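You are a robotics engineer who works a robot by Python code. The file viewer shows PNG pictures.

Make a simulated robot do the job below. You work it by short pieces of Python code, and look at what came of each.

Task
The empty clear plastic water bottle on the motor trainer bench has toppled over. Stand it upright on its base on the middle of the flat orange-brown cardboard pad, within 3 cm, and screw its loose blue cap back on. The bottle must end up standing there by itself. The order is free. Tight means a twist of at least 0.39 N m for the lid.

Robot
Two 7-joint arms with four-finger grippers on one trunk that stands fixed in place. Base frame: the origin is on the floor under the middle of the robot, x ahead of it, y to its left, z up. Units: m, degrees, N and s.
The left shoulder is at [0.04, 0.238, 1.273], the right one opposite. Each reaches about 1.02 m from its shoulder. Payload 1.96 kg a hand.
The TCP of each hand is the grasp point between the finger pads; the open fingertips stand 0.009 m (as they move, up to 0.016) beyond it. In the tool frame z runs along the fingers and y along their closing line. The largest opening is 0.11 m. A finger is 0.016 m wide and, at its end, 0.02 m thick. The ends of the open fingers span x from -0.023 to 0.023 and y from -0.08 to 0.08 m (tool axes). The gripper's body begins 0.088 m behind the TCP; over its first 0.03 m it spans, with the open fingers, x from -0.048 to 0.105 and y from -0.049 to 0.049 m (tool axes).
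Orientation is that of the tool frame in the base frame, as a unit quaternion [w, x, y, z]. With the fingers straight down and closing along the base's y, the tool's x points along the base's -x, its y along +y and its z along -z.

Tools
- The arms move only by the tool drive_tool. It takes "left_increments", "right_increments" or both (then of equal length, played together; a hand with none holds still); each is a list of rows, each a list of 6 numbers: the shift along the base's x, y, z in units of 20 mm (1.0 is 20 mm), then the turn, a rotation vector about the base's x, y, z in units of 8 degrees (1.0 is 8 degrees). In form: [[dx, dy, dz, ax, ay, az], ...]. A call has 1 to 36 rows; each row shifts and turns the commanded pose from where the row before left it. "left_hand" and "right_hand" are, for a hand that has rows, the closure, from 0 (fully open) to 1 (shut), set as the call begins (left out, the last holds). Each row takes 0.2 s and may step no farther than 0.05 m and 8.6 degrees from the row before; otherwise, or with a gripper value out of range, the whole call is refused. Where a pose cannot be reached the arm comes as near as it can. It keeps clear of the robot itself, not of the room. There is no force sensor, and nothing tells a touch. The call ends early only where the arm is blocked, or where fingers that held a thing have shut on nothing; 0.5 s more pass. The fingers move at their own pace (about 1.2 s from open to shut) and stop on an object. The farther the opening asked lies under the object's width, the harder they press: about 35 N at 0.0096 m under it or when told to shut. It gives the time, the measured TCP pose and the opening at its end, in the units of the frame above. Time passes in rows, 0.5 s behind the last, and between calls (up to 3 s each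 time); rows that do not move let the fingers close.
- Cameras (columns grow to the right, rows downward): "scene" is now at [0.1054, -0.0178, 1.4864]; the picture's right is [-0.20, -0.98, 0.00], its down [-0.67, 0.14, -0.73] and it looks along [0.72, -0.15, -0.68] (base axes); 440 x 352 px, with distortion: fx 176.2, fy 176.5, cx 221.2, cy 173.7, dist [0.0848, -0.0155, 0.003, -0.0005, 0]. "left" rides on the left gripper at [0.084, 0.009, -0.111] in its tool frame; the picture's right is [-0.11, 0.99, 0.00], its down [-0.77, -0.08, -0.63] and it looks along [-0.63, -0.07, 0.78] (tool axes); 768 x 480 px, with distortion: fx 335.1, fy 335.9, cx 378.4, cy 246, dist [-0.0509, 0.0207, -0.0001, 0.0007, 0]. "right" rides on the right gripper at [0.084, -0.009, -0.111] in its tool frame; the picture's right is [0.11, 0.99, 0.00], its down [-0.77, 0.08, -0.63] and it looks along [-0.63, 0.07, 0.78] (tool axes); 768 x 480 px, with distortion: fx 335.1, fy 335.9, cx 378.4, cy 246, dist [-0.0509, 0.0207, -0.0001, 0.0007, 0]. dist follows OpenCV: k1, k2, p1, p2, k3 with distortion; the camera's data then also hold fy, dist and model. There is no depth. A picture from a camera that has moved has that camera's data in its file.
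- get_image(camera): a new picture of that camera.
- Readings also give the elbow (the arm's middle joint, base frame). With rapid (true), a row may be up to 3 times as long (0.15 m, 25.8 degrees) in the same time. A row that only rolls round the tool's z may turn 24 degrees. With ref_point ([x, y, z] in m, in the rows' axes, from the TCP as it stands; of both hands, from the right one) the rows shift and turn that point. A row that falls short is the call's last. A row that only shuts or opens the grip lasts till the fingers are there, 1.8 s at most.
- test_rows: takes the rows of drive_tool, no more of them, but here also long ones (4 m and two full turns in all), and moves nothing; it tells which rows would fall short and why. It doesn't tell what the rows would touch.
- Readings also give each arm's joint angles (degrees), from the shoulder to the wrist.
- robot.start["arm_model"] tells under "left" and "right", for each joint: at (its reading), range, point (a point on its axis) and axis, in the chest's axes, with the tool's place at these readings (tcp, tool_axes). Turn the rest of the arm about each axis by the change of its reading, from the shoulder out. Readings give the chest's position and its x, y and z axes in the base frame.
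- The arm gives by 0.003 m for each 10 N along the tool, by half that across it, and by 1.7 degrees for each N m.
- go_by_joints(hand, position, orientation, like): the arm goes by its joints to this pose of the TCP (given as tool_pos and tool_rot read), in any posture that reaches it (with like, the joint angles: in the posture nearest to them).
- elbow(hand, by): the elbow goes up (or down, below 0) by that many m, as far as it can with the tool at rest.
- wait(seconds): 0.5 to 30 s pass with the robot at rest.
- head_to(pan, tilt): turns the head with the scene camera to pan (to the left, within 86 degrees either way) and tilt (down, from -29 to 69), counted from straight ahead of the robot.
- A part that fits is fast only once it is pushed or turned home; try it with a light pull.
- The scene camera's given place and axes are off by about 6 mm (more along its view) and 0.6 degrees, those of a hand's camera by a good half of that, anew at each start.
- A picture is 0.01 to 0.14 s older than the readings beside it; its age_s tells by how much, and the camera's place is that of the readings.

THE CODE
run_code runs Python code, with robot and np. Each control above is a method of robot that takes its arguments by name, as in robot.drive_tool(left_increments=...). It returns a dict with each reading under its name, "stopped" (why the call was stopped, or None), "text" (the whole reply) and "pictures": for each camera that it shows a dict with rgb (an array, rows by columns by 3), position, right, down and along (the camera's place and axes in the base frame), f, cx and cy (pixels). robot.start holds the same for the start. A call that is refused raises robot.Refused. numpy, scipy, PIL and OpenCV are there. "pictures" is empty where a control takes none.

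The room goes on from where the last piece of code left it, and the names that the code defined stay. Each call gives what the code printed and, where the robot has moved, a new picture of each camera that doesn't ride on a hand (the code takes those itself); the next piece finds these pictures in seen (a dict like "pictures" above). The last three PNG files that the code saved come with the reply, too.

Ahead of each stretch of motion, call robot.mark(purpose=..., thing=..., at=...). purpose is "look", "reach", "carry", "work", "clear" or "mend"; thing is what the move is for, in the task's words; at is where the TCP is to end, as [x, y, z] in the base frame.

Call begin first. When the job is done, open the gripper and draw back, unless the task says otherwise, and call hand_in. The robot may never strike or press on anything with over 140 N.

Request:
begin()

```text
The code runs in /workdir/runs/start0.
t: 0.0
left_tool_pos: [0.3969, 0.205, 1.3087]
left_tool_rot: [0.0, -0.046, 0.999, -0.001]
left_opening: 0.1101
left_joint angles: [116.5, 44.9, -76.9, 122.5, -104.8, 132.7, -139.2]
left_elbow: [0.3333, 0.5277, 1.4289]
right_tool_pos: [0.4291, -0.1228, 1.2422]
right_tool_rot: [-0.001, -0.044, 0.999, 0.0]
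right_opening: 0.1101
right_joint angles: [104.4, 33.3, -73.9, 121.2, -113.9, 130.3, -139.9]
right_elbow: [0.4124, -0.4533, 1.3812]
chest position: [-0.0005, -0.0005, 1.2742]
chest axes: [[1.0, 0.0, 0.0], [0.0, 1.0, 0.0], [0.0, 0.0, 1.0]]
head pan, tilt: [-11.8, 42.9]
at 0 s; pictures: scene
```

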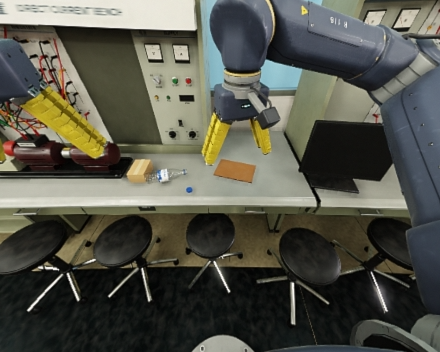

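```python
from PIL import Image
import cv2, json
print(robot.start.keys())
print(robot.start['arm_model'])
pics={}
for c in ['scene','left','right']:
    r=robot.get_image(camera=c)
    p=r['pictures'][c]; pics[c]=p
    print(c,{k:v for k,v in p.items() if k!='rgb'})
    im=Image.fromarray(p['rgb'])
    if c=='scene': im=im.resize((1320,1056),Image.LANCZOS)
    im.save(c+'0.png')
print(r['text'])
```

```text
dict_keys(['stopped', 'text', 't', 'left_tool_pos', 'left_tool_rot', 'left_opening', 'left_joint angles', 'left_elbow', 'right_tool_pos', 'right_tool_rot', 'right_opening', 'right_joint angles', 'right_elbow', 'chest position', 'chest axes', 'head pan, tilt', 'pictures', 'arm_model'])
{'left': {'at': [116.45, 44.94, -76.93, 122.45, -104.79, 132.71, -139.18], 'range': [[-66.0, 170.0], [-23.0, 147.0], [-147.0, 147.0], [2.0, 144.0], [-164.0, 164.0], [-164.0, 164.0], [-172.0, 172.0]], 'point': [[0.04, 0.1611, 0.0], [0.04, 0.2383, 0.0], [0.1241, 0.3321, 0.0419], [0.3375, 0.5281, 0.1564], [0.3747, 0.43, 0.2028], [0.3968, 0.2055, 0.2636], [0.3968, 0.2054, 0.2086]], 'axis': [[0.0, -1.0, 0.0], [-0.4455, 0.0, 0.8953], [-0.6337, -0.7064, -0.3153], [0.577, -0.1601, -0.8009], [-0.0947, 0.9609, -0.2603], [0.5042, 0.7053, 0.4983], [0.0008, 0.002, 1.0]], 'slides': [False, False, False, False, False, False, False], 'tcp': [0.3967, 0.2051, 0.0358], 'tool_axes': [[-0.9958, -0.0913, 0.001], [-0.0913, 0.9958, -0.0019], [-0.0008, -0.002, -1.0]]}, 'right': {'at': [104.37, 33.35, -73.89, 121.21, -113.87, 130.27, -139.91], 'range': [[-66.0, 170.0], [-23.0, 147.0], [-147.0, 147.0], [2.0, 144.0], [-164.0, 164.0], [-164.0, 164.0], [-172.0, 172.0]], 'point': [[0.04, -0.1611, 0.0], [0.04, -0.2383, 0.0], [0.1474, -0.3113, 0.0275], [0.4127, -0.455, 0.105], [0.4387, -0.3501, 0.1435], [0.4293, -0.1232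, 0.1983], [0.4292, -0.1232, 0.1433]], 'axis': [[0.0, -1.0, 0.0], [0.2482, 0.0, -0.9687], [0.8092, -0.5497, 0.2073], [-0.3862, -0.2319, 0.8928], [-0.0407, 0.9712, 0.2346], [-0.6147, 0.61, -0.5], [-0.0002, 0.0001, -1.0]], 'slides': [False, False, False, False, False, False, False], 'tcp': [0.4292, -0.1232, -0.0296], 'tool_axes': [[-0.996, -0.0894, 0.0002], [-0.0894, 0.996, 0.0002], [-0.0002, 0.0001, -1.0]]}}
scene {'position': array([ 0.1054, -0.0178,  1.4864]), 'right': array([-0.2041, -0.979 ,  0.    ]), 'down': array([-0.6666,  0.139 , -0.7323]), 'along': array([ 0.7169, -0.1495, -0.6809]), 'f': 176.2, 'cx': 221.2, 'cy': 173.7, 'fy': 176.5, 'dist': array([ 0.0848, -0.0155,  0.003 , -0.0005,  0.    ]), 'model': 'radial', 'age_s': 0.053}
left {'position': array([0.3121, 0.2078, 1.4199]), 'right': array([ 0.0151,  0.9999, -0.0011]), 'down': array([ 0.7778, -0.011 ,  0.6283]), 'along': array([ 0.6282, -0.0104, -0.7779]), 'f': 335.1, 'cx': 378.4, 'cy': 246.0, 'fy': 335.9, 'dist': array([-0.0509,  0.0207, -0.0001,  0.0007,  0.    ]), 'model': 'radial', 'age_s': 0.039}
right {'position': array([ 0.3473, -0.1385,  1.3541]), 'right': array([-0.1938,  0.981 ,  0.0013]), 'down': array([0.7615, 0.1495, 0.6307]), 'along': array([ 0.6185,  0.1232, -0.776 ]), 'f': 335.1, 'cx': 378.4, 'cy': 246.0, 'fy': 335.9, 'dist': array([-0.0509,  0.0207, -0.0001,  0.0007,  0.    ]), 'model': 'radial', 'age_s': 0.039}
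taken
at 0 s; pictures: scene0.png, left0.png, right0.png
```

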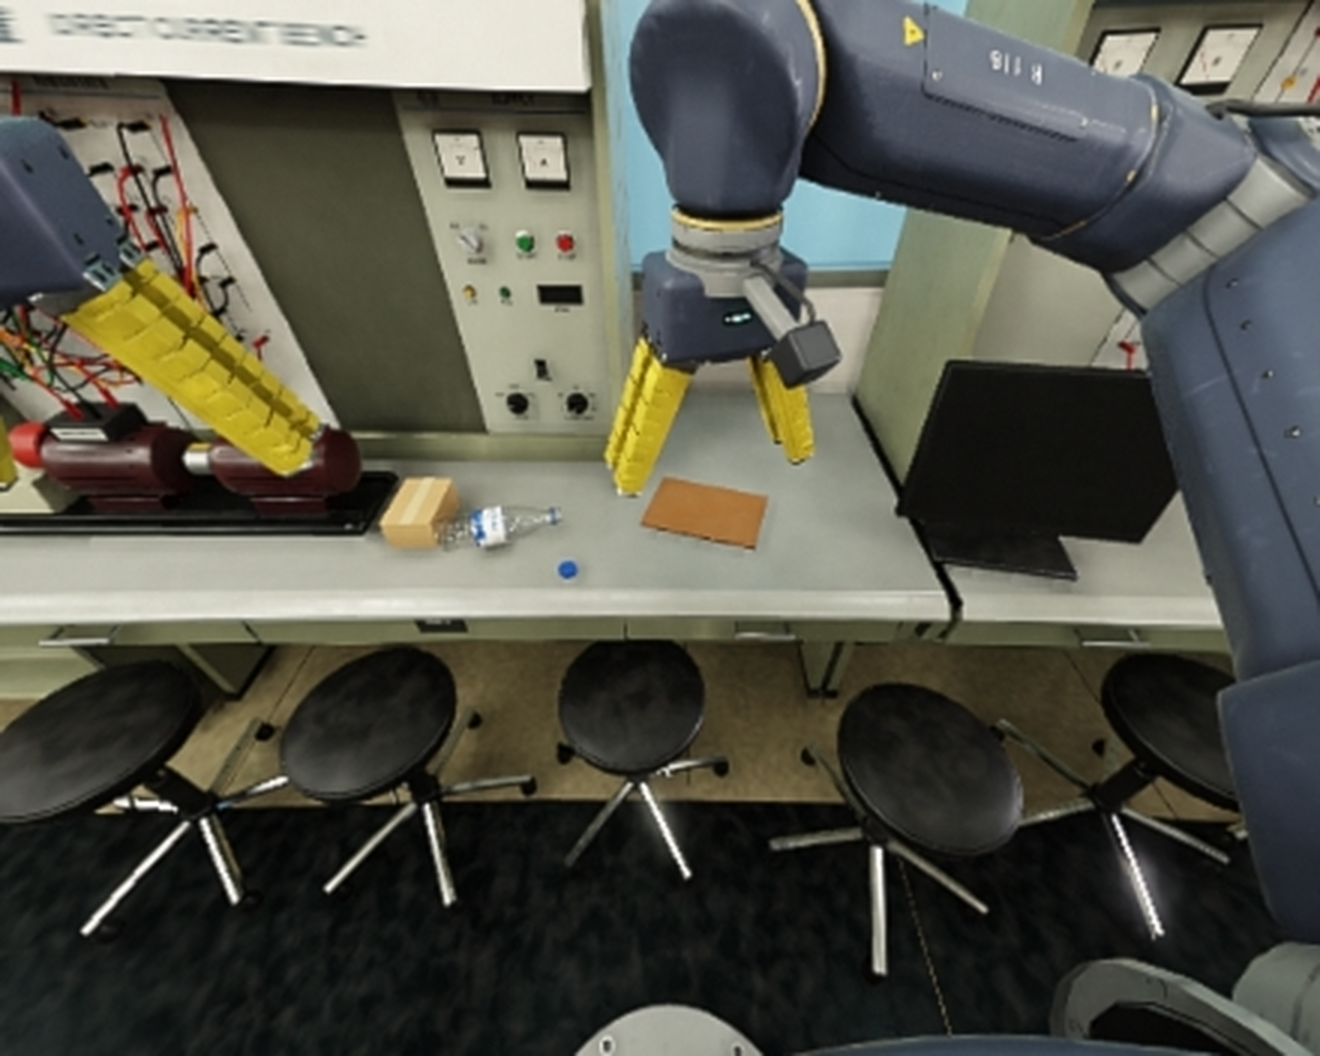

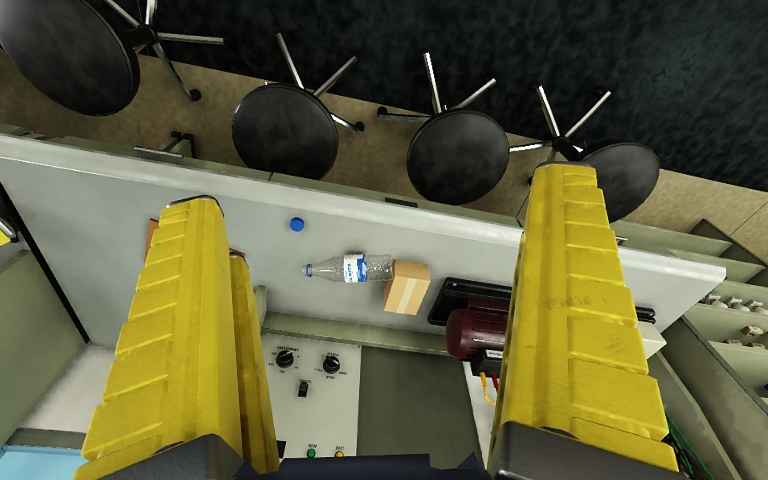

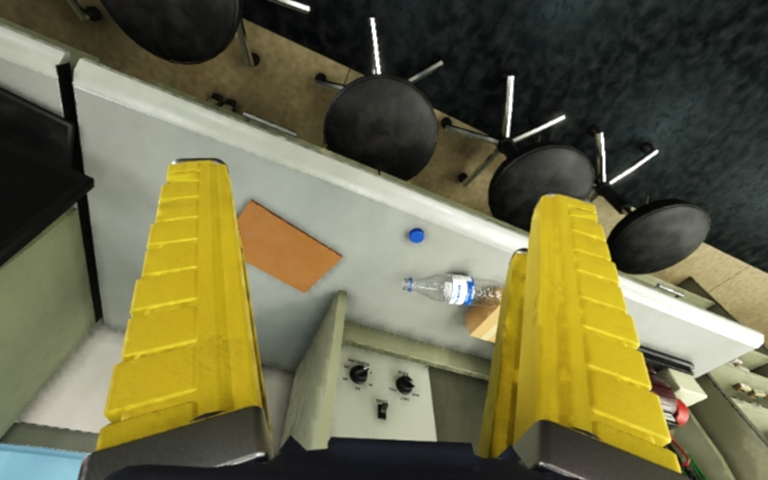

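```python
def crop(p,x0,y0,x1,y1,s,name,grid=10):
    im=Image.fromarray(p['rgb']).crop((x0,y0,x1,y1)).resize(((x1-x0)*s,(y1-y0)*s),Image.BICUBIC)
    a=np.array(im).copy()
    if grid:
        for x in range((x0//grid+1)*grid,x1,grid):
            X=int((x-x0+0.5)*s); cv2.line(a,(X,0),(X,8),(255,0,0),1); cv2.putText(a,str(x),(X-12,20),0,0.35,(255,0,0),1)
        for y in range((y0//grid+1)*grid,y1,grid):
            Y=int((y-y0+0.5)*s); cv2.line(a,(0,Y),(8,Y),(255,0,0),1); cv2.putText(a,str(y),(10,Y+4),0,0.35,(255,0,0),1)
    Image.fromarray(a).save(name)
crop(pics['left'],275,200,445,325,7,'a.png')
crop(pics['right'],385,215,525,350,7,'b.png')
crop(pics['scene'],115,145,265,205,8,'c.png')
```

```text
at 0 s; pictures: a.png, b.png, c.png
```

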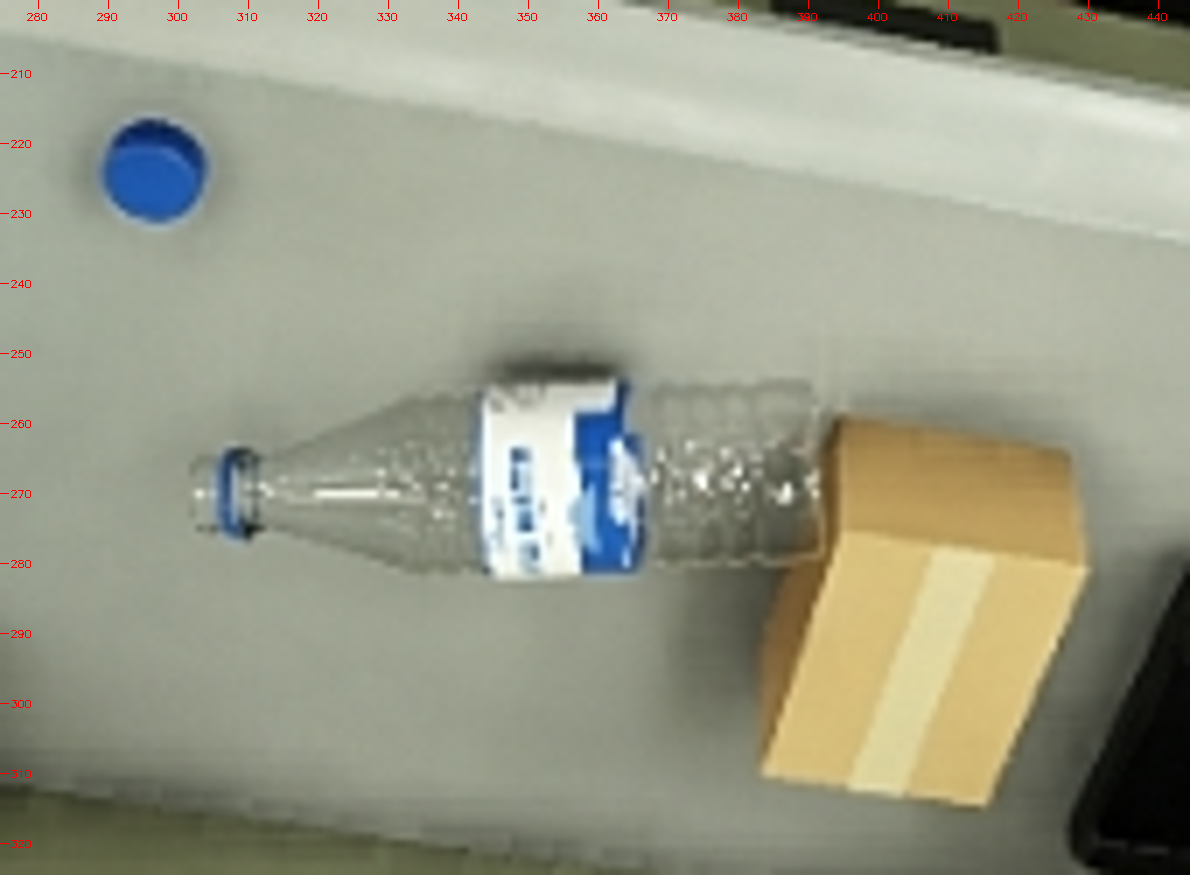

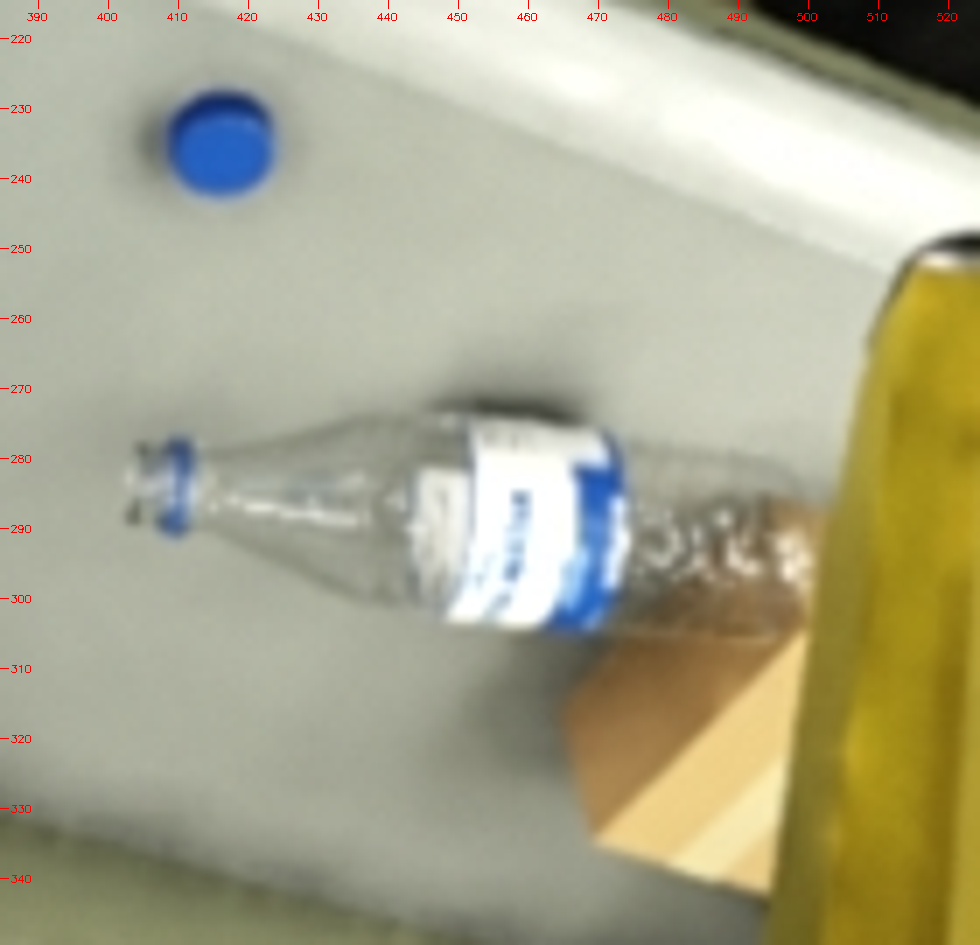

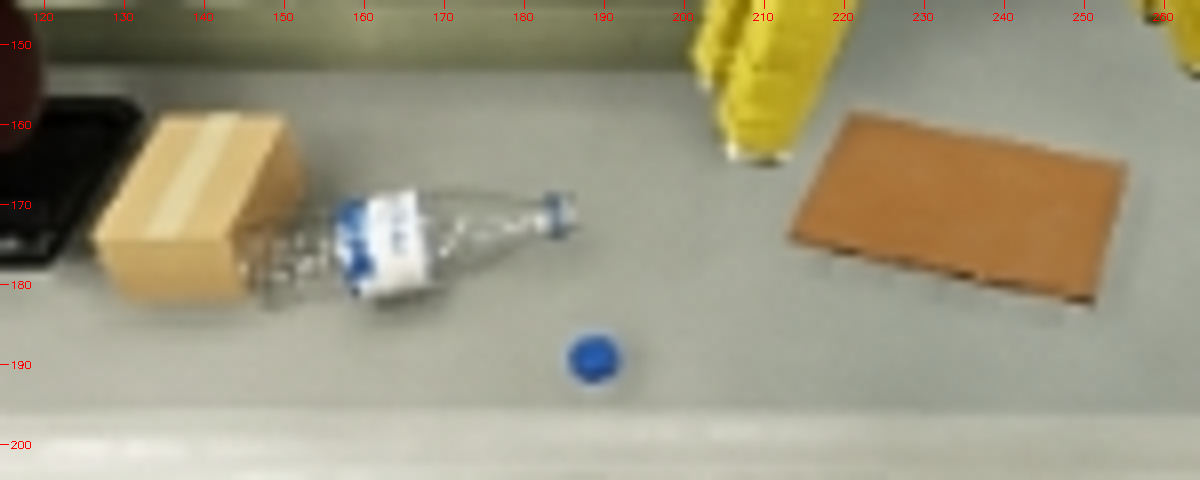

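```python
from scipy.spatial.transform import Rotation as Rot
from scipy.optimize import least_squares
np.set_printoptions(precision=4,suppress=True,linewidth=150)
def Kof(p): return np.array([[p['f'],0,p['cx']],[0,p['fy'],p['cy']],[0,0,1.]])
def Rof(p):
    M=np.array([p['right'],p['down'],p['along']]).T
    U,_,V=np.linalg.svd(M); return U@V
def ray(p,u,v):
    n=cv2.undistortPointsIter(np.array([[[u,v]]],float),Kof(p),np.array(p['dist']),None,None,(3,100,1e-9))[0,0]
    d=Rof(p)@np.array([n[0],n[1],1]); return np.array(p['position']),d/np.linalg.norm(d)
def proj(p,X):
    X=np.atleast_2d(X).astype(float); Xc=(X-p['position'])@Rof(p)
    return cv2.projectPoints(Xc,np.zeros(3),np.zeros(3),Kof(p),np.array(p['dist']))[0][:,0]
def tri(obs):
    A=np.zeros((3,3));b=np.zeros(3)
    for p,u,v in obs:
        o,d=ray(p,u,v);M=np.eye(3)-np.outer(d,d);A+=M;b+=M@o
    X=np.linalg.solve(A,b)
    return X,[np.round(proj(p,X)[0]-[u,v],1) for p,u,v in obs]
def onz(p,u,v,z):
    o,d=ray(p,u,v); return o+d*(z-o[2])/d[2]
S,L,R=pics['scene'],pics['left'],pics['right']
print('cap top',tri([(L,296.7,225.5),(R,416.3,236.3),(S,188.8,188.7)]))
print('cap top LR',tri([(L,296.7,225.5),(R,416.3,236.3)]))
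print('ring',tri([(L,308.3,270),(R,409.8,284),(S,184.2,171.4)]))
print('box c',tri([(L,383.5,310),(R,469.5,335),(S,150,159)]))
print('box c2',tri([(L,394,275.5),(S,143.5,174)]))
crop(R,225,190,355,300,8,'a.png')
crop(L,130,200,280,300,7,'b.png')
```

```text
cap top (array([0.7406, 0.019 , 0.8115]), [array([ 0.3, -0.6]), array([0.1, 0.3]), array([ 0.2, -0.2])])
cap top LR (array([0.7406, 0.0185, 0.8121]), [array([-0. , -0.4]), array([-0.1,  0.4])])
ring (array([0.8529, 0.0328, 0.8355]), [array([ 0.4, -0.7]), array([0.2, 0.1]), array([ 0.2, -0.3])])
box c (array([0.9688, 0.2115, 0.8618]), [array([ 0.6, -0.6]), array([ 0.3, -0.4]), array([ 0.3, -0.5])])
box c2 (array([0.8519, 0.2362, 0.857 ]), [array([ 0.4, -1. ]), array([ 0.2, -0.5])])
at 0 s; pictures: a.png, b.png
```

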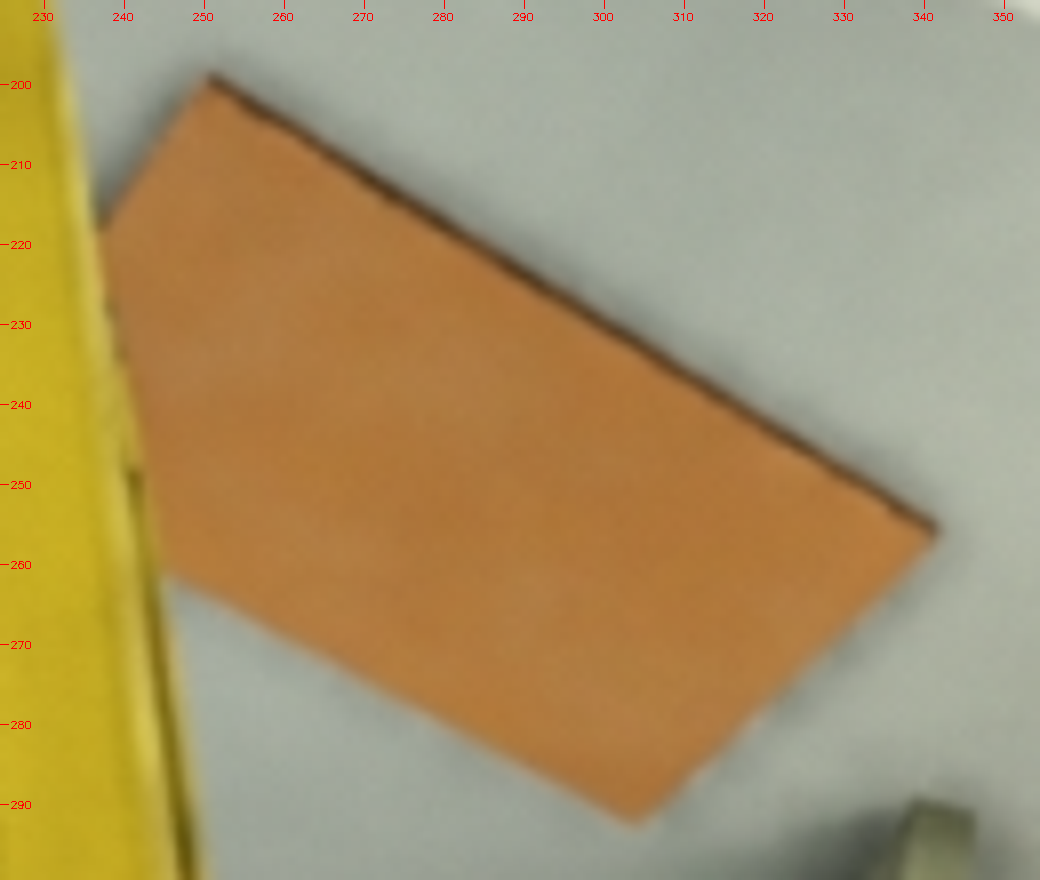

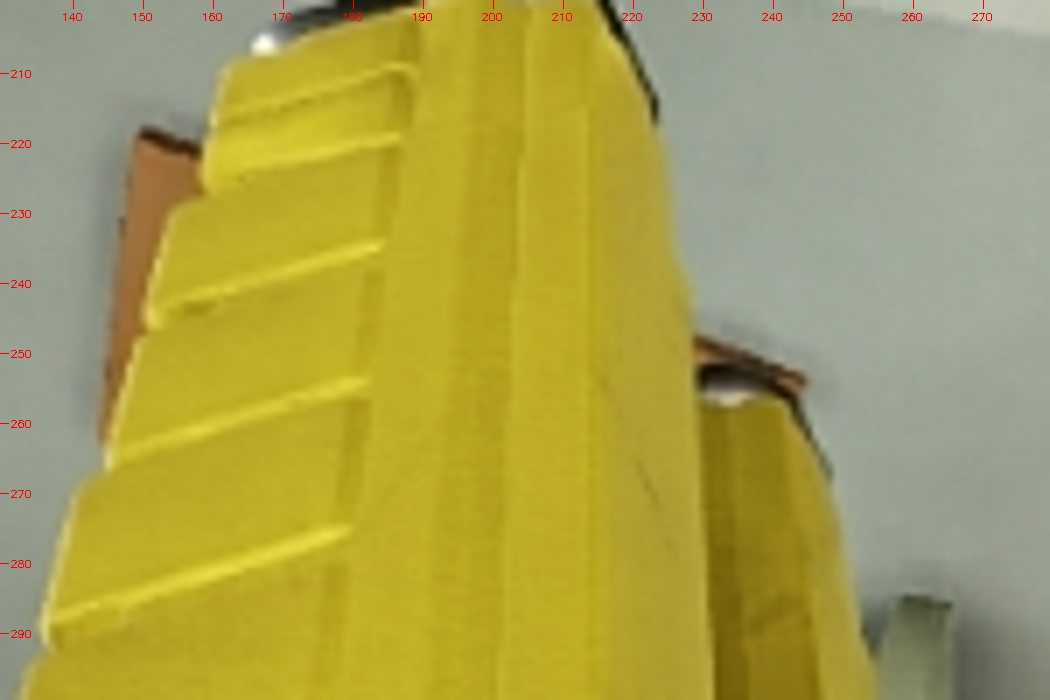

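```python
a=tri([(R,250.3,199.8),(L,149.3,219),(S,251.4,181.8)]);print(a)
b=tri([(R,342,257),(L,245,255),(S,213.2,173.9)]);print(b)
c=tri([(R,304,293),(S,221,158.4)]);print(c)
zp=0.804
cs=[onz(S,*uv,zp) for uv in [(251.4,181.8),(213.2,173.9),(221,158.4),(255.6,165)]]
print(np.array(cs),np.mean(cs,0))
cr=[onz(R,*uv,zp) for uv in [(250.3,199.8),(342,257),(304,293)]]
print(np.array(cr),(cr[0]+cr[2])/2)
for z in [0.83,0.835]:
  print(z)
  for n,uv in dict(mouth=(302.5,270.3),ring=(308.3,270),ringa=(308.3,263.3),ringb=(308.3,276.8),lab0a=(343.5,254.5),lab0b=(344.5,282.5),lab1a=(364,253.7),lab1b=(365,281.5),basea=(391,253.7),baseb=(392,279)).items():
    print(n,onz(L,*uv,z))
print('cap',onz(L,289.3,224.5,0.8115),onz(L,304.2,224.5,0.8115))
for uv in [(394,275.5),(383.5,310),(415.5,314.5),(430,281)]: print('box',onz(L,*uv,0.86))
for uv in [(394.5,259.3),(427.5,264)]: print('boxb',onz(L,*uv,0.8))
print('edge',[onz(S,u,v,0.8) for u,v in [(0,198),(150,196),(300,197)]])
print('panel base',[onz(S,u,v,0.8) for u,v in [(130,153),(200,153)]], onz(R,346,292,0.8),onz(R,339,290,0.8))
print('monitor',[onz(S,u,v,0.8) for u,v in [(310,186),(358,192)]])
```

```text
(array([ 0.7165, -0.3101,  0.8143]), [array([0.4, 1. ]), array([-0.3, -0.1]), array([0.2, 0.2])])
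(array([ 0.8279, -0.1228,  0.8084]), [array([0.1, 0.2]), array([ 0.2, -0.5]), array([ 0.1, -0.1])])
(array([ 0.9805, -0.1994,  0.7884]), [array([0.1, 0.3]), array([0.1, 0.1])])
[[ 0.7278 -0.3144  0.804 ]
 [ 0.8315 -0.1228  0.804 ]
 [ 0.9619 -0.1951  0.804 ]
 [ 0.8568 -0.3849  0.804 ]] [ 0.8445 -0.2543  0.804 ]
[[ 0.7214 -0.3141  0.804 ]
 [ 0.8312 -0.1229  0.804 ]
 [ 0.9621 -0.1981  0.804 ]] [ 0.8418 -0.2561  0.804 ]
0.83
mouth [0.8611 0.0157 0.83  ]
ring [0.8602 0.0299 0.83  ]
ringa [0.8387 0.0331 0.83  ]
ringb [0.8829 0.0265 0.83  ]
lab0a [0.8125 0.1189 0.83  ]
lab0b [0.9036 0.114  0.83  ]
lab1a [0.8108 0.1664 0.83  ]
lab1b [0.9007 0.165  0.83  ]
basea [0.8117 0.2286 0.83  ]
baseb [0.893  0.2318 0.83  ]
0.835
mouth [0.8564 0.0173 0.835 ]
ring [0.8556 0.0314 0.835 ]
ringa [0.8342 0.0346 0.835 ]
ringb [0.8781 0.0281 0.835 ]
lab0a [0.8083 0.1196 0.835 ]
lab0b [0.8986 0.1147 0.835 ]
lab1a [0.8066 0.1667 0.835 ]
lab1b [0.8957 0.1654 0.835 ]
basea [0.8074 0.2285 0.835 ]
baseb [0.8881 0.2316 0.835 ]
cap [0.7392 0.002  0.8115] [0.7397 0.0354 0.8115]
box [0.8523 0.2351 0.86  ]
box [0.9732 0.2101 0.86  ]
box [0.9921 0.2925 0.86  ]
box [0.8714 0.3199 0.86  ]
boxb [0.8552 0.2384 0.8   ]
boxb [0.8719 0.3208 0.8   ]
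edge [array([0.8804, 0.8696, 0.8   ]), array([0.7418, 0.211 , 0.8   ]), array([ 0.5843, -0.5152,  0.8   ])]
panel base [array([1.1384, 0.3624, 0.8   ]), array([ 1.0506, -0.0734,  0.8   ])] [ 0.9433 -0.0994  0.8   ] [ 0.9396 -0.1167  0.8   ]
monitor [array([ 0.642 , -0.6041,  0.8   ]), array([ 0.5612, -0.8068,  0.8   ])]
at 0 s; pictures: none, as the robot has not moved
```

```python
AM=robot.start['arm_model']; CH=np.array(robot.start['chest position'])
def fk(h,q,full=False):
    m=AM[h]; Rm=np.eye(3); t=np.zeros(3); pts=[]
    for i in range(7):
        a=np.array(m['axis'][i]);a=a/np.linalg.norm(a);p=np.array(m['point'][i])
        pts.append(Rm@p+t+CH)
        Ri=Rot.from_rotvec(a*np.radians(q[i]-m['at'][i])).as_matrix()
        t=Rm@(p-Ri@p)+t; Rm=Rm@Ri
    P=Rm@np.array(m['tcp'])+t+CH; A=Rm@np.array(m['tool_axes']).T
    return (P,A,np.array(pts)) if full else (P,A)
for h in ['left','right']:
    for e in [2,5,10,15,20,25,30,40,50,60]:
        q=list(AM[h]['at']);q[3]=e
        P,A,pts=fk(h,q,True); print(h,e,np.linalg.norm(pts[5]-pts[1]).round(4),np.linalg.norm(P-pts[5]).round(4))
print(tri([(L,262,285),(R,342.5,290.5)]))
def q2R(q): return Rot.from_quat([q[1],q[2],q[3],q[0]])
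def R2q(r):
    x=r.as_quat(); return [x[3],x[0],x[1],x[2]]
st=robot.start
def longrow(p0,r0,p1,r1): return list((np.array(p1)-p0)/0.02)+list(np.degrees((r1*r0.inv()).as_rotvec())/8)
def down(xang): # fingers down, tool x at heading xang
    c,s=np.cos(np.radians(xang)),np.sin(np.radians(xang))
    x=np.array([c,s,0]);z=np.array([0,0,-1.]);return Rot.from_matrix(np.array([x,np.cross(z,x),z]).T)
r=robot.test_rows(right_increments=[longrow(st['right_tool_pos'],q2R(st['right_tool_rot']),[0.7406,0.019,0.818],down(185))]);print(r['text'])
r=robot.test_rows(right_increments=[longrow(st['right_tool_pos'],q2R(st['right_tool_rot']),[0.842,-0.255,1.03],down(185))]);print(r['text'])
```

```text
left 2 0.7871 0.2278
left 5 0.7882 0.2278
left 10 0.7889 0.2278
left 15 0.7881 0.2278
left 20 0.7858 0.2278
left 25 0.782 0.2278
left 30 0.7768 0.2278
left 40 0.762 0.2278
left 50 0.7415 0.2278
left 60 0.7155 0.2278
right 2 0.787 0.2279
right 5 0.7881 0.2279
right 10 0.7888 0.2279
right 15 0.788 0.2279
right 20 0.7857 0.2279
right 25 0.782 0.2279
right 30 0.7767 0.2279
right 40 0.762 0.2279
right 50 0.7415 0.2279
right 60 0.7155 0.2279
(array([ 0.9364, -0.1085,  0.8036]), [array([ 0. , -0.2]), array([-0. ,  0.2])])
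every row is in reach
right hand would fall short: row 1 (row 1: joint 7 at its end (1 is at the shoulder); short by 0.152 m and 0.0 degrees; no clear posture reaches the last pose from here; it does with the tool turned by [3.0, -30.0, 0.0] degrees about the base axes)
at 0 s; pictures: scene
```

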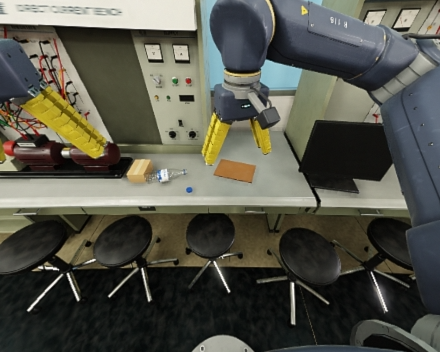

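```python
def intool(p,pos,rot):
    r=q2R(rot).inv();d=dict(p)
    d['position']=r.apply(p['position']-np.array(pos))
    for k in ['right','down','along']: d[k]=r.apply(p[k])
    return d
Lt=intool(L,st['left_tool_pos'],st['left_tool_rot']);Rt=intool(R,st['right_tool_pos'],st['right_tool_rot'])
print(Lt['position'],Rt['position'])
def onx(p,u,v,x):
    o,d=ray(p,u,v);return o+d*(x-o[0])/d[0]
for uv in [(161,208),(214,198),(80,465),(222,435),(535,166),(596,166),(505,422),(677,452)]: print(uv,onx(Lt,*uv,0.023))
for uv in [(243,256),(280,470)]: print(uv,onx(Lt,*uv,-0.007),onx(Lt,*uv,-0.023))
crop(L,60,150,330,480,3,'a.png',20)
crop(S,190,60,290,175,8,'b.png')
a=cv2.resize(S['rgb'],None,fx=3,fy=3,interpolation=cv2.INTER_CUBIC)
for z in np.arange(0.8,1.6,0.1):
    u=proj(S,[0.936,-0.108,z])[0]; cv2.circle(a,tuple(((u+.5)*3).astype(int)),3,(255,0,0),-1)
Image.fromarray(a).save('c.png')
print('knobs',tri([(L,285,358),(R,359,373),(S,192.3,134)]),tri([(L,331,363.5),(R,404,383),(S,172,134)]))
print('btn',tri([(L,312,453),(S,168,98)]))
```

```text
[ 0.0842  0.0104 -0.1112] [ 0.0831 -0.0084 -0.1117]
(161, 208) [ 0.023  -0.0838  0.0009]
(214, 198) [ 0.023  -0.0627  0.0045]
(80, 465) [ 0.023  -0.0503 -0.0905]
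(222, 435) [ 0.023  -0.0251 -0.0862]
(535, 166) [0.023  0.0634 0.0051]
(596, 166) [0.023  0.0841 0.0009]
(505, 422) [ 0.023   0.0257 -0.0861]
(677, 452) [ 0.023   0.0504 -0.092 ]
(243, 256) [-0.007  -0.0612  0.0034] [-0.023  -0.0738  0.0235]
(280, 470) [-0.007  -0.024  -0.0827] [-0.023  -0.0301 -0.0778]
knobs (array([ 1.0625, -0.042 ,  0.9381]), [array([ 0.4, -0.8]), array([0.4, 0.3]), array([ 0.3, -0.3])]) (array([1.089 , 0.0742, 0.9367]), [array([ 0.8, -1. ]), array([0.9, 0.3]), array([ 0.7, -0.4])])
btn (array([1.0742, 0.0571, 1.1517]), [array([ 0.2, -3.1]), array([-0.3, -1.2])])
at 0 s; pictures: a.png, b.png, c.png
```

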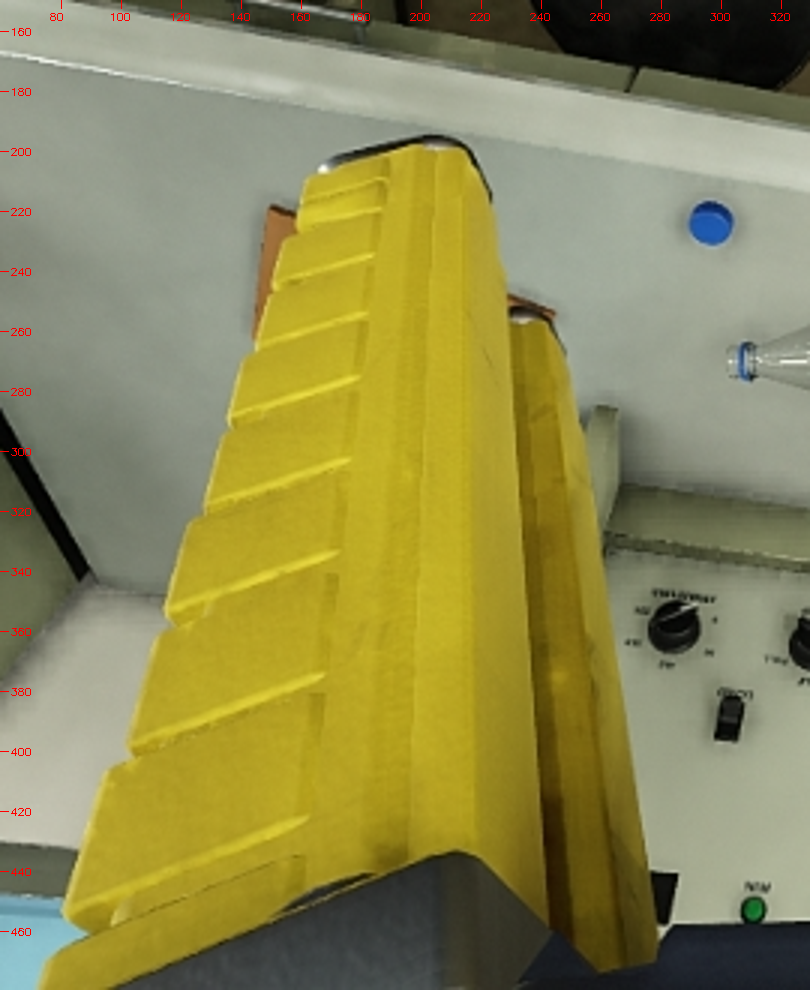

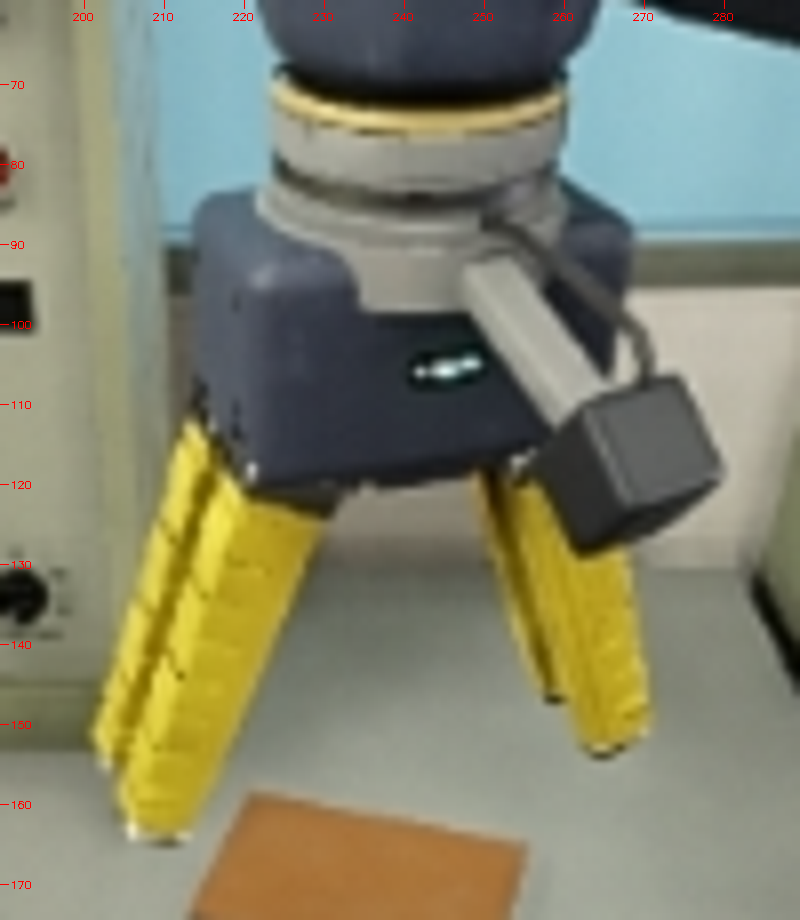

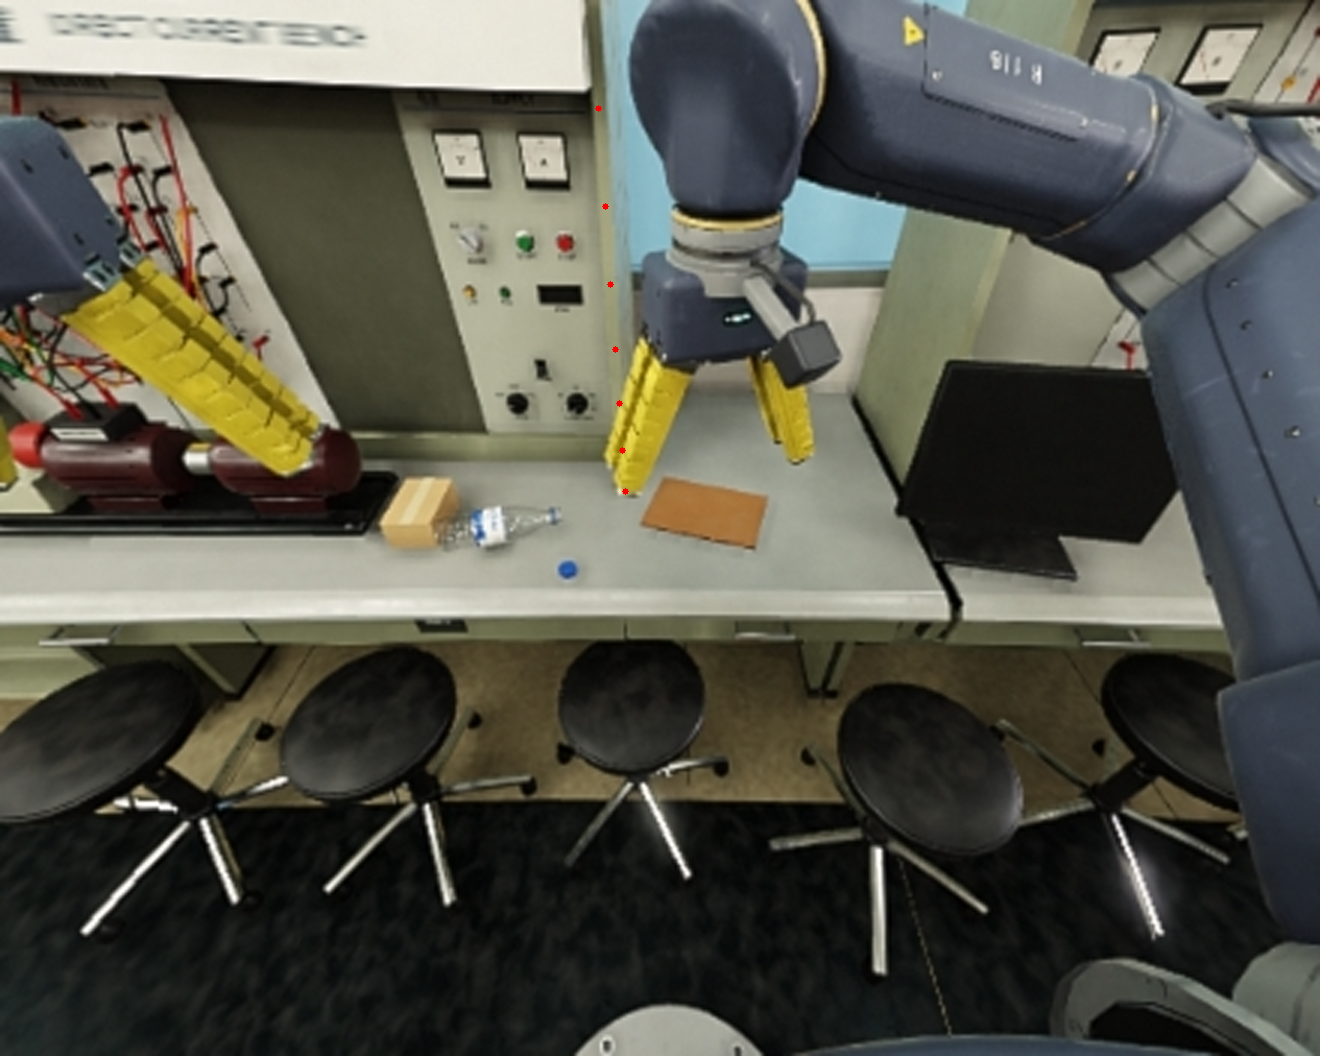

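```python
def ik(h,P,Rr,q0,w=0.002):
    rg=np.array(AM[h]['range']);q0=np.clip(np.array(q0,float),rg[:,0]+.01,rg[:,1]-.01)
    def f(q):
        p,A=fk(h,q)
        return np.r_[(p-P)*100,(Rot.from_matrix(A)*Rr.inv()).as_rotvec()*30,w*(q-q0)]
    s=least_squares(f,q0,bounds=(rg[:,0],rg[:,1]));return s.x,np.linalg.norm(s.fun[:6])
def ikpath(h,q,poses,n=8):
    p0,A=fk(h,q);r0=Rot.from_matrix(A)
    for p1,r1 in poses:
        for t in np.linspace(0,1,n+1)[1:]:
            q,e=ik(h,p0+(np.array(p1)-p0)*t,Rot.from_rotvec((r1*r0.inv()).as_rotvec()*t)*r0,q)
        print(h,np.round(p1,3),q.round(0),round(e,3),fk(h,q,True)[2][3].round(2));p0,r0=np.array(p1),r1
    return q
def frame(x,z):
    z=np.array(z,float);z/=np.linalg.norm(z);x=np.array(x,float);x-=z*(x@z);x/=np.linalg.norm(x)
    return Rot.from_matrix(np.array([x,np.cross(z,x),z]).T)
sd=lambda a:np.sin(np.radians(a));cd=lambda a:np.cos(np.radians(a))
def lgrasp(pitch,skew,ax=np.array([0.02,-1,0.])):
    ax=ax/np.linalg.norm(ax);f=np.cross([0,0,1],ax)
    return frame(ax,cd(skew)*(cd(pitch)*f-sd(pitch)*np.array([0,0,1]))-sd(skew)*ax)
def lup(head,skew): return frame([0,0,1],[cd(skew)*cd(head),cd(skew)*sd(head),-sd(skew)])
def testposes(h,poses,s=None):
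    s=s or st
    p0,r0=np.array(s[h+'_tool_pos']),q2R(s[h+'_tool_rot']);rows=[]
    for p,r in poses: rows.append(longrow(p0,r0,p,r));p0,r0=np.array(p),r
    return robot.test_rows(**{h+'_increments':rows})['text']
rp=[([0.7406,0.019,0.89],down(170)),([0.7406,0.019,0.816],down(170)),([0.7406,0.019,0.89],down(170)),([0.72,-0.13,1.12],down(160)),([0.72,-0.13,1.05],down(160))]
ikpath('right',st['right_joint angles'],rp);print(testposes('right',rp))
for sk in [0,5,10]:
  for pitch in [66,70,74]:
    g=lgrasp(pitch,sk);G=np.array([0.85,0.13,0.836])
    print(sk,pitch,testposes('left',[(G-0.1*g.apply([0,0,1]),g),(G,g)])[:200])
for sk in [0,5,10]:
  for short in [0,0.01,0.02]:
    g=lgrasp(66,sk)
    T=np.array([0.842,-0.255,0.904])-short*np.array([cd(-31.6),sd(-31.6),0])
    lp=[(G-0.1*g.apply([0,0,1]),g),(G,g),([0.80,0.11,0.96],g),([0.72,-0.13,0.94],lup(-45,sk)),(T+[0,0,0.03],lup(-31.6,sk)),(T,lup(-31.6,sk))]
    print(sk,short,testposes('left',lp)[:300])
ikpath('left',st['left_joint angles'],lp)
```

```text
right [0.741 0.019 0.89 ] [  77.   -3.  -87.   39. -131.   98. -158.] 0.001 [ 0.47 -0.19  1.17]
right [0.741 0.019 0.816] [  71.   -8.  -86.   25. -131.   90. -162.] 0.0 [ 0.45 -0.14  1.14]
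right [0.741 0.019 0.89 ] [  77.   -3.  -87.   39. -131.   98. -158.] 0.0 [ 0.47 -0.19  1.17]
right [ 0.72 -0.13  1.12] [  95.   20.  -87.   67. -127.  118. -152.] 0.0 [ 0.46 -0.36  1.31]
right [ 0.72 -0.13  1.05] [  89.   20.  -87.   69. -129.  113. -149.] 0.0 [ 0.47 -0.36  1.27]
every row is in reach
0 66 every row is in reach
0 70 every row is in reach
0 74 every row is in reach
5 66 every row is in reach
5 70 every row is in reach
5 74 every row is in reach
10 66 every row is in reach
10 70 every row is in reach
10 74 left hand would fall short: row 2 (row 2: the arm is stretched; short by 0.006 m and 0.0 degrees; no clear posture reaches the last pose from here; it does with the tool turned by [2.0, -30.0, -5.0] d
0 0 left hand would fall short: row 5, 6 (row 5: the arm would meet the robot's body; short by 0.011 m and 1.0 degrees; no clear posture reaches the last pose from here)
0 0.01 left hand would fall short: row 5, 6 (row 5: the arm would meet the robot's body; short by 0.043 m and 4.0 degrees; no clear posture reaches the last pose from here)
0 0.02 left hand would fall short: row 5, 6 (row 5: the arm would meet the robot's body; short by 0.047 m and 4.0 degrees; another posture of the arm reaches the last pose)
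5 0 left hand would fall short: row 5, 6 (row 5: the arm would meet the robot's body; short by 0.055 m and 4.0 degrees; no clear posture reaches the last pose from here)
5 0.01 left hand would fall short: row 5, 6 (row 5: the arm would meet the robot's body; short by 0.063 m and 5.0 degrees; another posture of the arm reaches the last pose)
5 0.02 left hand would fall short: row 5, 6 (row 5: the arm would meet the robot's body; short by 0.059 m and 5.0 degrees; another posture of the arm reaches the last pose)
10 0 left hand would fall short: row 5, 6 (row 5: the arm would meet the robot's body; short by 0.081 m and 6.0 degrees; no clear posture reaches the last pose from here)
10 0.01 left hand would fall short: row 5, 6 (row 5: the arm would meet the robot's body; short by 0.079 m and 6.0 degrees; another posture of the arm reaches the last pose)
10 0.02 left hand would fall short: row 5, 6 (row 5: the arm would meet the robot's body; short by 0.078 m and 6.0 degrees; another posture of the arm reaches the last pose)
left [0.81  0.112 0.926] [  74.   12.  -81.   60. -160.   95.  -65.] 0.0 [0.46 0.3  1.16]
left [0.85  0.13  0.836] [  68.    3.  -76.   34. -158.   77.  -71.] 0.0 [0.45 0.23 1.12]
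left [0.8  0.11 0.96] [  77.   14.  -81.   65. -160.  100.  -65.] 0.0 [0.47 0.31 1.18]
left [ 0.72 -0.13  0.94] [  30.    1.  -36.   83. -154.   33.  -24.] 0.0 [0.29 0.22 0.91]
left [ 0.825 -0.245  0.934] [  44.  -23.  -20.   40. -164.   10.  -22.] 0.999 [0.34 0.05 1.01]
left [ 0.825 -0.245  0.904] [  45.  -23.  -22.   34. -164.    4.  -17.] 0.477 [0.35 0.05 1.01]
at 0 s; pictures: scene
```

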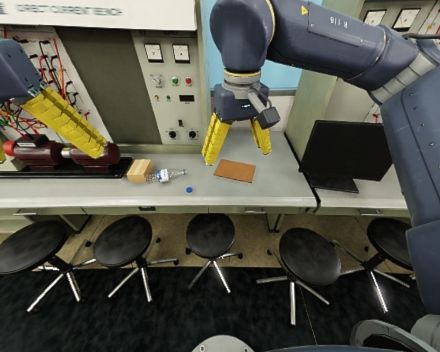

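```python
for tilt in [0,1,2,3]:
  for xb in [0.825,0.83,0.835,0.842]:
    rr=Rot.from_euler('y',-tilt,degrees=True)*down(60)
    T=np.array([xb,-0.255,0.805])-0.225*rr.apply([0,0,1])
    rp=[([0.7406,0.019,0.89],down(165)),([0.7406,0.019,0.816],down(165)),([0.72,-0.06,1.12],down(165)),([0.72,-0.06,1.06],down(60)),(T+[0,0,0.02],rr),(T,rr)]
    print(tilt,xb,T.round(3),testposes('right',rp)[:120])
```

```text
0 0.825 [ 0.825 -0.255  1.03 ] every row is in reach
0 0.83 [ 0.83  -0.255  1.03 ] right hand would fall short: row 5, 6 (row 5: the arm is stretched; short by 0.011 m and 0.0 degrees; another posture of
0 0.835 [ 0.835 -0.255  1.03 ] right hand would fall short: row 5, 6 (row 5: the arm is stretched; short by 0.021 m and 0.0 degrees; no clear posture r
0 0.842 [ 0.842 -0.255  1.03 ] right hand would fall short: row 5, 6 (row 5: the arm is stretched; short by 0.032 m and 0.0 degrees; no clear posture r
1 0.825 [ 0.821 -0.255  1.03 ] every row is in reach
1 0.83 [ 0.826 -0.255  1.03 ] every row is in reach
1 0.835 [ 0.831 -0.255  1.03 ] right hand would fall short: row 5 (row 5: the arm is stretched; short by 0.006 m and 0.0 degrees; another posture of th
1 0.842 [ 0.838 -0.255  1.03 ] right hand would fall short: row 5, 6 (row 5: the arm is stretched; short by 0.02 m and 0.0 degrees; no clear posture re
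2 0.825 [ 0.817 -0.255  1.03 ] every row is in reach
2 0.83 [ 0.822 -0.255  1.03 ] every row is in reach
2 0.835 [ 0.827 -0.255  1.03 ] every row is in reach
2 0.842 [ 0.834 -0.255  1.03 ] right hand would fall short: row 5 (row 5: the arm is stretched; short by 0.004 m and 0.0 degrees; another posture of th
3 0.825 [ 0.813 -0.255  1.03 ] every row is in reach
3 0.83 [ 0.818 -0.255  1.03 ] every row is in reach
3 0.835 [ 0.823 -0.255  1.03 ] every row is in reach
3 0.842 [ 0.83  -0.255  1.03 ] every row is in reach
at 0 s; pictures: scene
```

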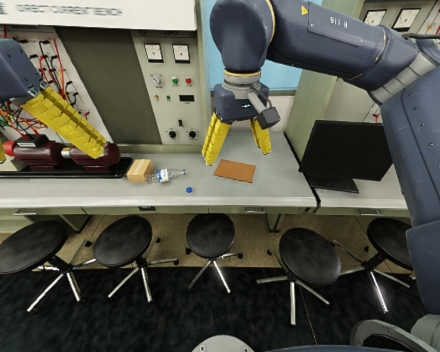

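```python
from scipy.spatial.transform import Slerp
from scipy.special import comb
cmd={h:[np.array(st[h+'_tool_pos']),q2R(st[h+'_tool_rot'])] for h in ['left','right']}
last=st
def bez(pts,t):
    n=len(pts)-1;return sum(comb(n,i)*t**i*(1-t)**(n-i)*np.array(p,float) for i,p in enumerate(pts))
def ease(t,a=0.3):
    t=min(max(t,0),1);v=1/(1-a)
    return v*t*t/(2*a) if t<a else (1-v*(1-t)**2/(2*a) if t>1-a else v*(t-a/2))
def path(h,p,r=None,via=(),n=None,vmax=0.04,wmax=7.5,rwin=(0,1),start=None):
    p0,r0=start or cmd[h]; r=r0 if r is None else r
    rv=(r*r0.inv()).as_rotvec()
    for N in ([n] if n else range(2,72)):
        out=[]
        for k in range(N+1):
            s=ease(k/N); sr=ease((k/N-rwin[0])/(rwin[1]-rwin[0]))
            out.append((bez([p0,*via,p],s),Rot.from_rotvec(rv*sr)*r0))
        rows=np.array([longrow(*out[i],*out[i+1]) for i in range(N)])
        if np.linalg.norm(rows[:,:3],axis=1).max()*0.02<=vmax and np.linalg.norm(rows[:,3:],axis=1).max()*8<=wmax: break
    return rows.tolist()
def report(r):
    for h in ['left','right']:
        print(h,'pos',np.array(r[h+'_tool_pos']),'err mm',((np.array(r[h+'_tool_pos'])-cmd[h][0])*1000).round(1),'rot err',np.degrees((q2R(r[h+'_tool_rot'])*cmd[h][1].inv()).as_rotvec()).round(2),'open',r[h+'_opening'],'q',r[h+'_joint angles'])
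    print('t',r['t'],'stopped',r['stopped'])
def drive(left=None,right=None,lh=None,rh=None,test=True):
    global last
    kw={}
    if left is not None: kw['left_increments']=left
    if right is not None: kw['right_increments']=right
    if test:
        t=robot.test_rows(**kw)['text']
        if 'every row is in reach' not in t: raise Exception(t)
    if lh is not None: kw['left_hand']=lh
    if rh is not None: kw['right_hand']=rh
    r=robot.drive_tool(**kw)
    for h,rows in [('left',left),('right',right)]:
        for row in rows or []:
            cmd[h]=[cmd[h][0]+np.array(row[:3])*0.02,Rot.from_rotvec(np.radians(np.array(row[3:])*8))*cmd[h][1]]
    last=r;report(r)
    if r['stopped']: print(r['text'])
    return r
shots={}
def shot(c,name):
    r=robot.get_image(camera=c);p=r['pictures'][c];p['read']={k:v for k,v in r.items() if k!='pictures'};shots[name]=p
    Image.fromarray(p['rgb']).save(name+'.png');return p
robot.mark(purpose='reach',thing='blue cap',at=[0.7406,0.019,0.817])
rows=path('right',[0.7386,0.018,0.875],down(168),via=[[0.73,0.015,1.08]]);print(len(rows))
r=drive(right=rows,rh=0.45)
print(r['text']); print(r['pictures'].keys())
R1=shot('right','R1');print(R1['read'])
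```

```text
22
left pos [0.3969 0.2051 1.3087] err mm [0.  0.1 0. ] rot err [0. 0. 0.] open 0.1101 q [116.5, 44.9, -76.9, 122.5, -104.8, 132.7, -139.2]
right pos [0.7395 0.0183 0.8753] err mm [0.9 0.3 0.3] rot err [ 0.09 -0.24  0.29] open 0.0608 q [76.1, -2.2, -89.0, 39.7, -129.3, 96.0, -154.7]
t 4.8 stopped None
t: 4.8
left_tool_pos: [0.3969, 0.2051, 1.3087]
left_tool_rot: [0.0, -0.046, 0.999, -0.001]
left_opening: 0.1101
left_joint angles: [116.5, 44.9, -76.9, 122.5, -104.8, 132.7, -139.2]
left_elbow: [0.3333, 0.5277, 1.4289]
right_tool_pos: [0.7395, 0.0183, 0.8753]
right_tool_rot: [0.002, 0.102, 0.995, 0.001]
right_opening: 0.0608
right_joint angles: [76.1, -2.2, -89.0, 39.7, -129.3, 96.0, -154.7]
right_elbow: [0.4673, -0.1876, 1.1679]
right joints allow a turn about the tool's z of: [330.0, -20.0]
chest position: [-0.0005, -0.0004, 1.2742]
chest axes: [[1.0, 0.0, 0.0], [0.0, 1.0, -0.0001], [0.0, 0.0001, 1.0]]
head pan, tilt: [-11.8, 42.9]
dict_keys([])
{'stopped': None, 'text': 'taken', 'taken': ''}
at 5 s; pictures: scene, R1.png
```

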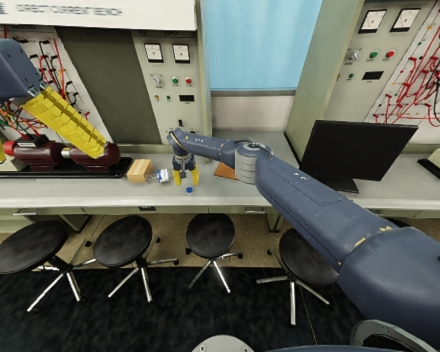

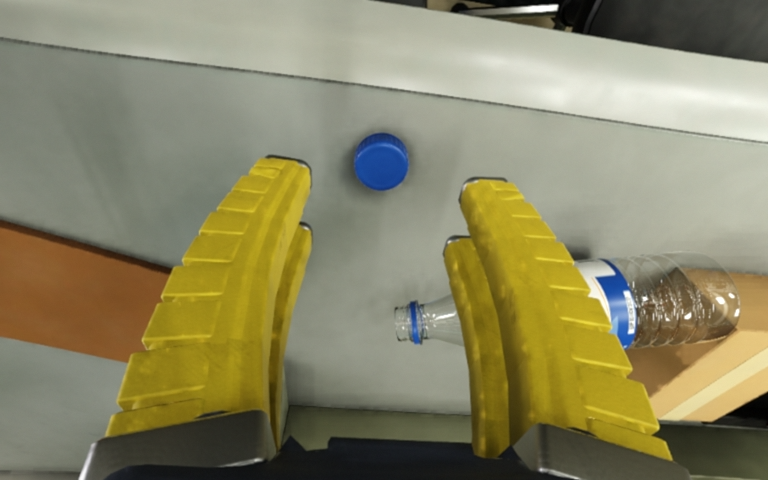

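```python
R1['read']=dict(last)
crop(R1,340,120,425,205,11,'a.png')
crop(R1,380,285,470,360,11,'b.png')
S1=seen['scene'];crop(S1,150,120,230,205,12,'c.png')
print({k:v for k,v in R1.items() if k not in('rgb','read')})
```

```text
{'position': array([0.6549, 0.0259, 0.9868]), 'right': array([ 0.0974,  0.9952, -0.0003]), 'down': array([ 0.7711, -0.0752,  0.6321]), 'along': array([ 0.6291, -0.0619, -0.7748]), 'f': 335.1, 'cx': 378.4, 'cy': 246.0, 'fy': 335.9, 'dist': array([-0.0509,  0.0207, -0.0001,  0.0007,  0.    ]), 'model': 'radial', 'age_s': 0.049}
at 5 s; pictures: a.png, b.png, c.png
```

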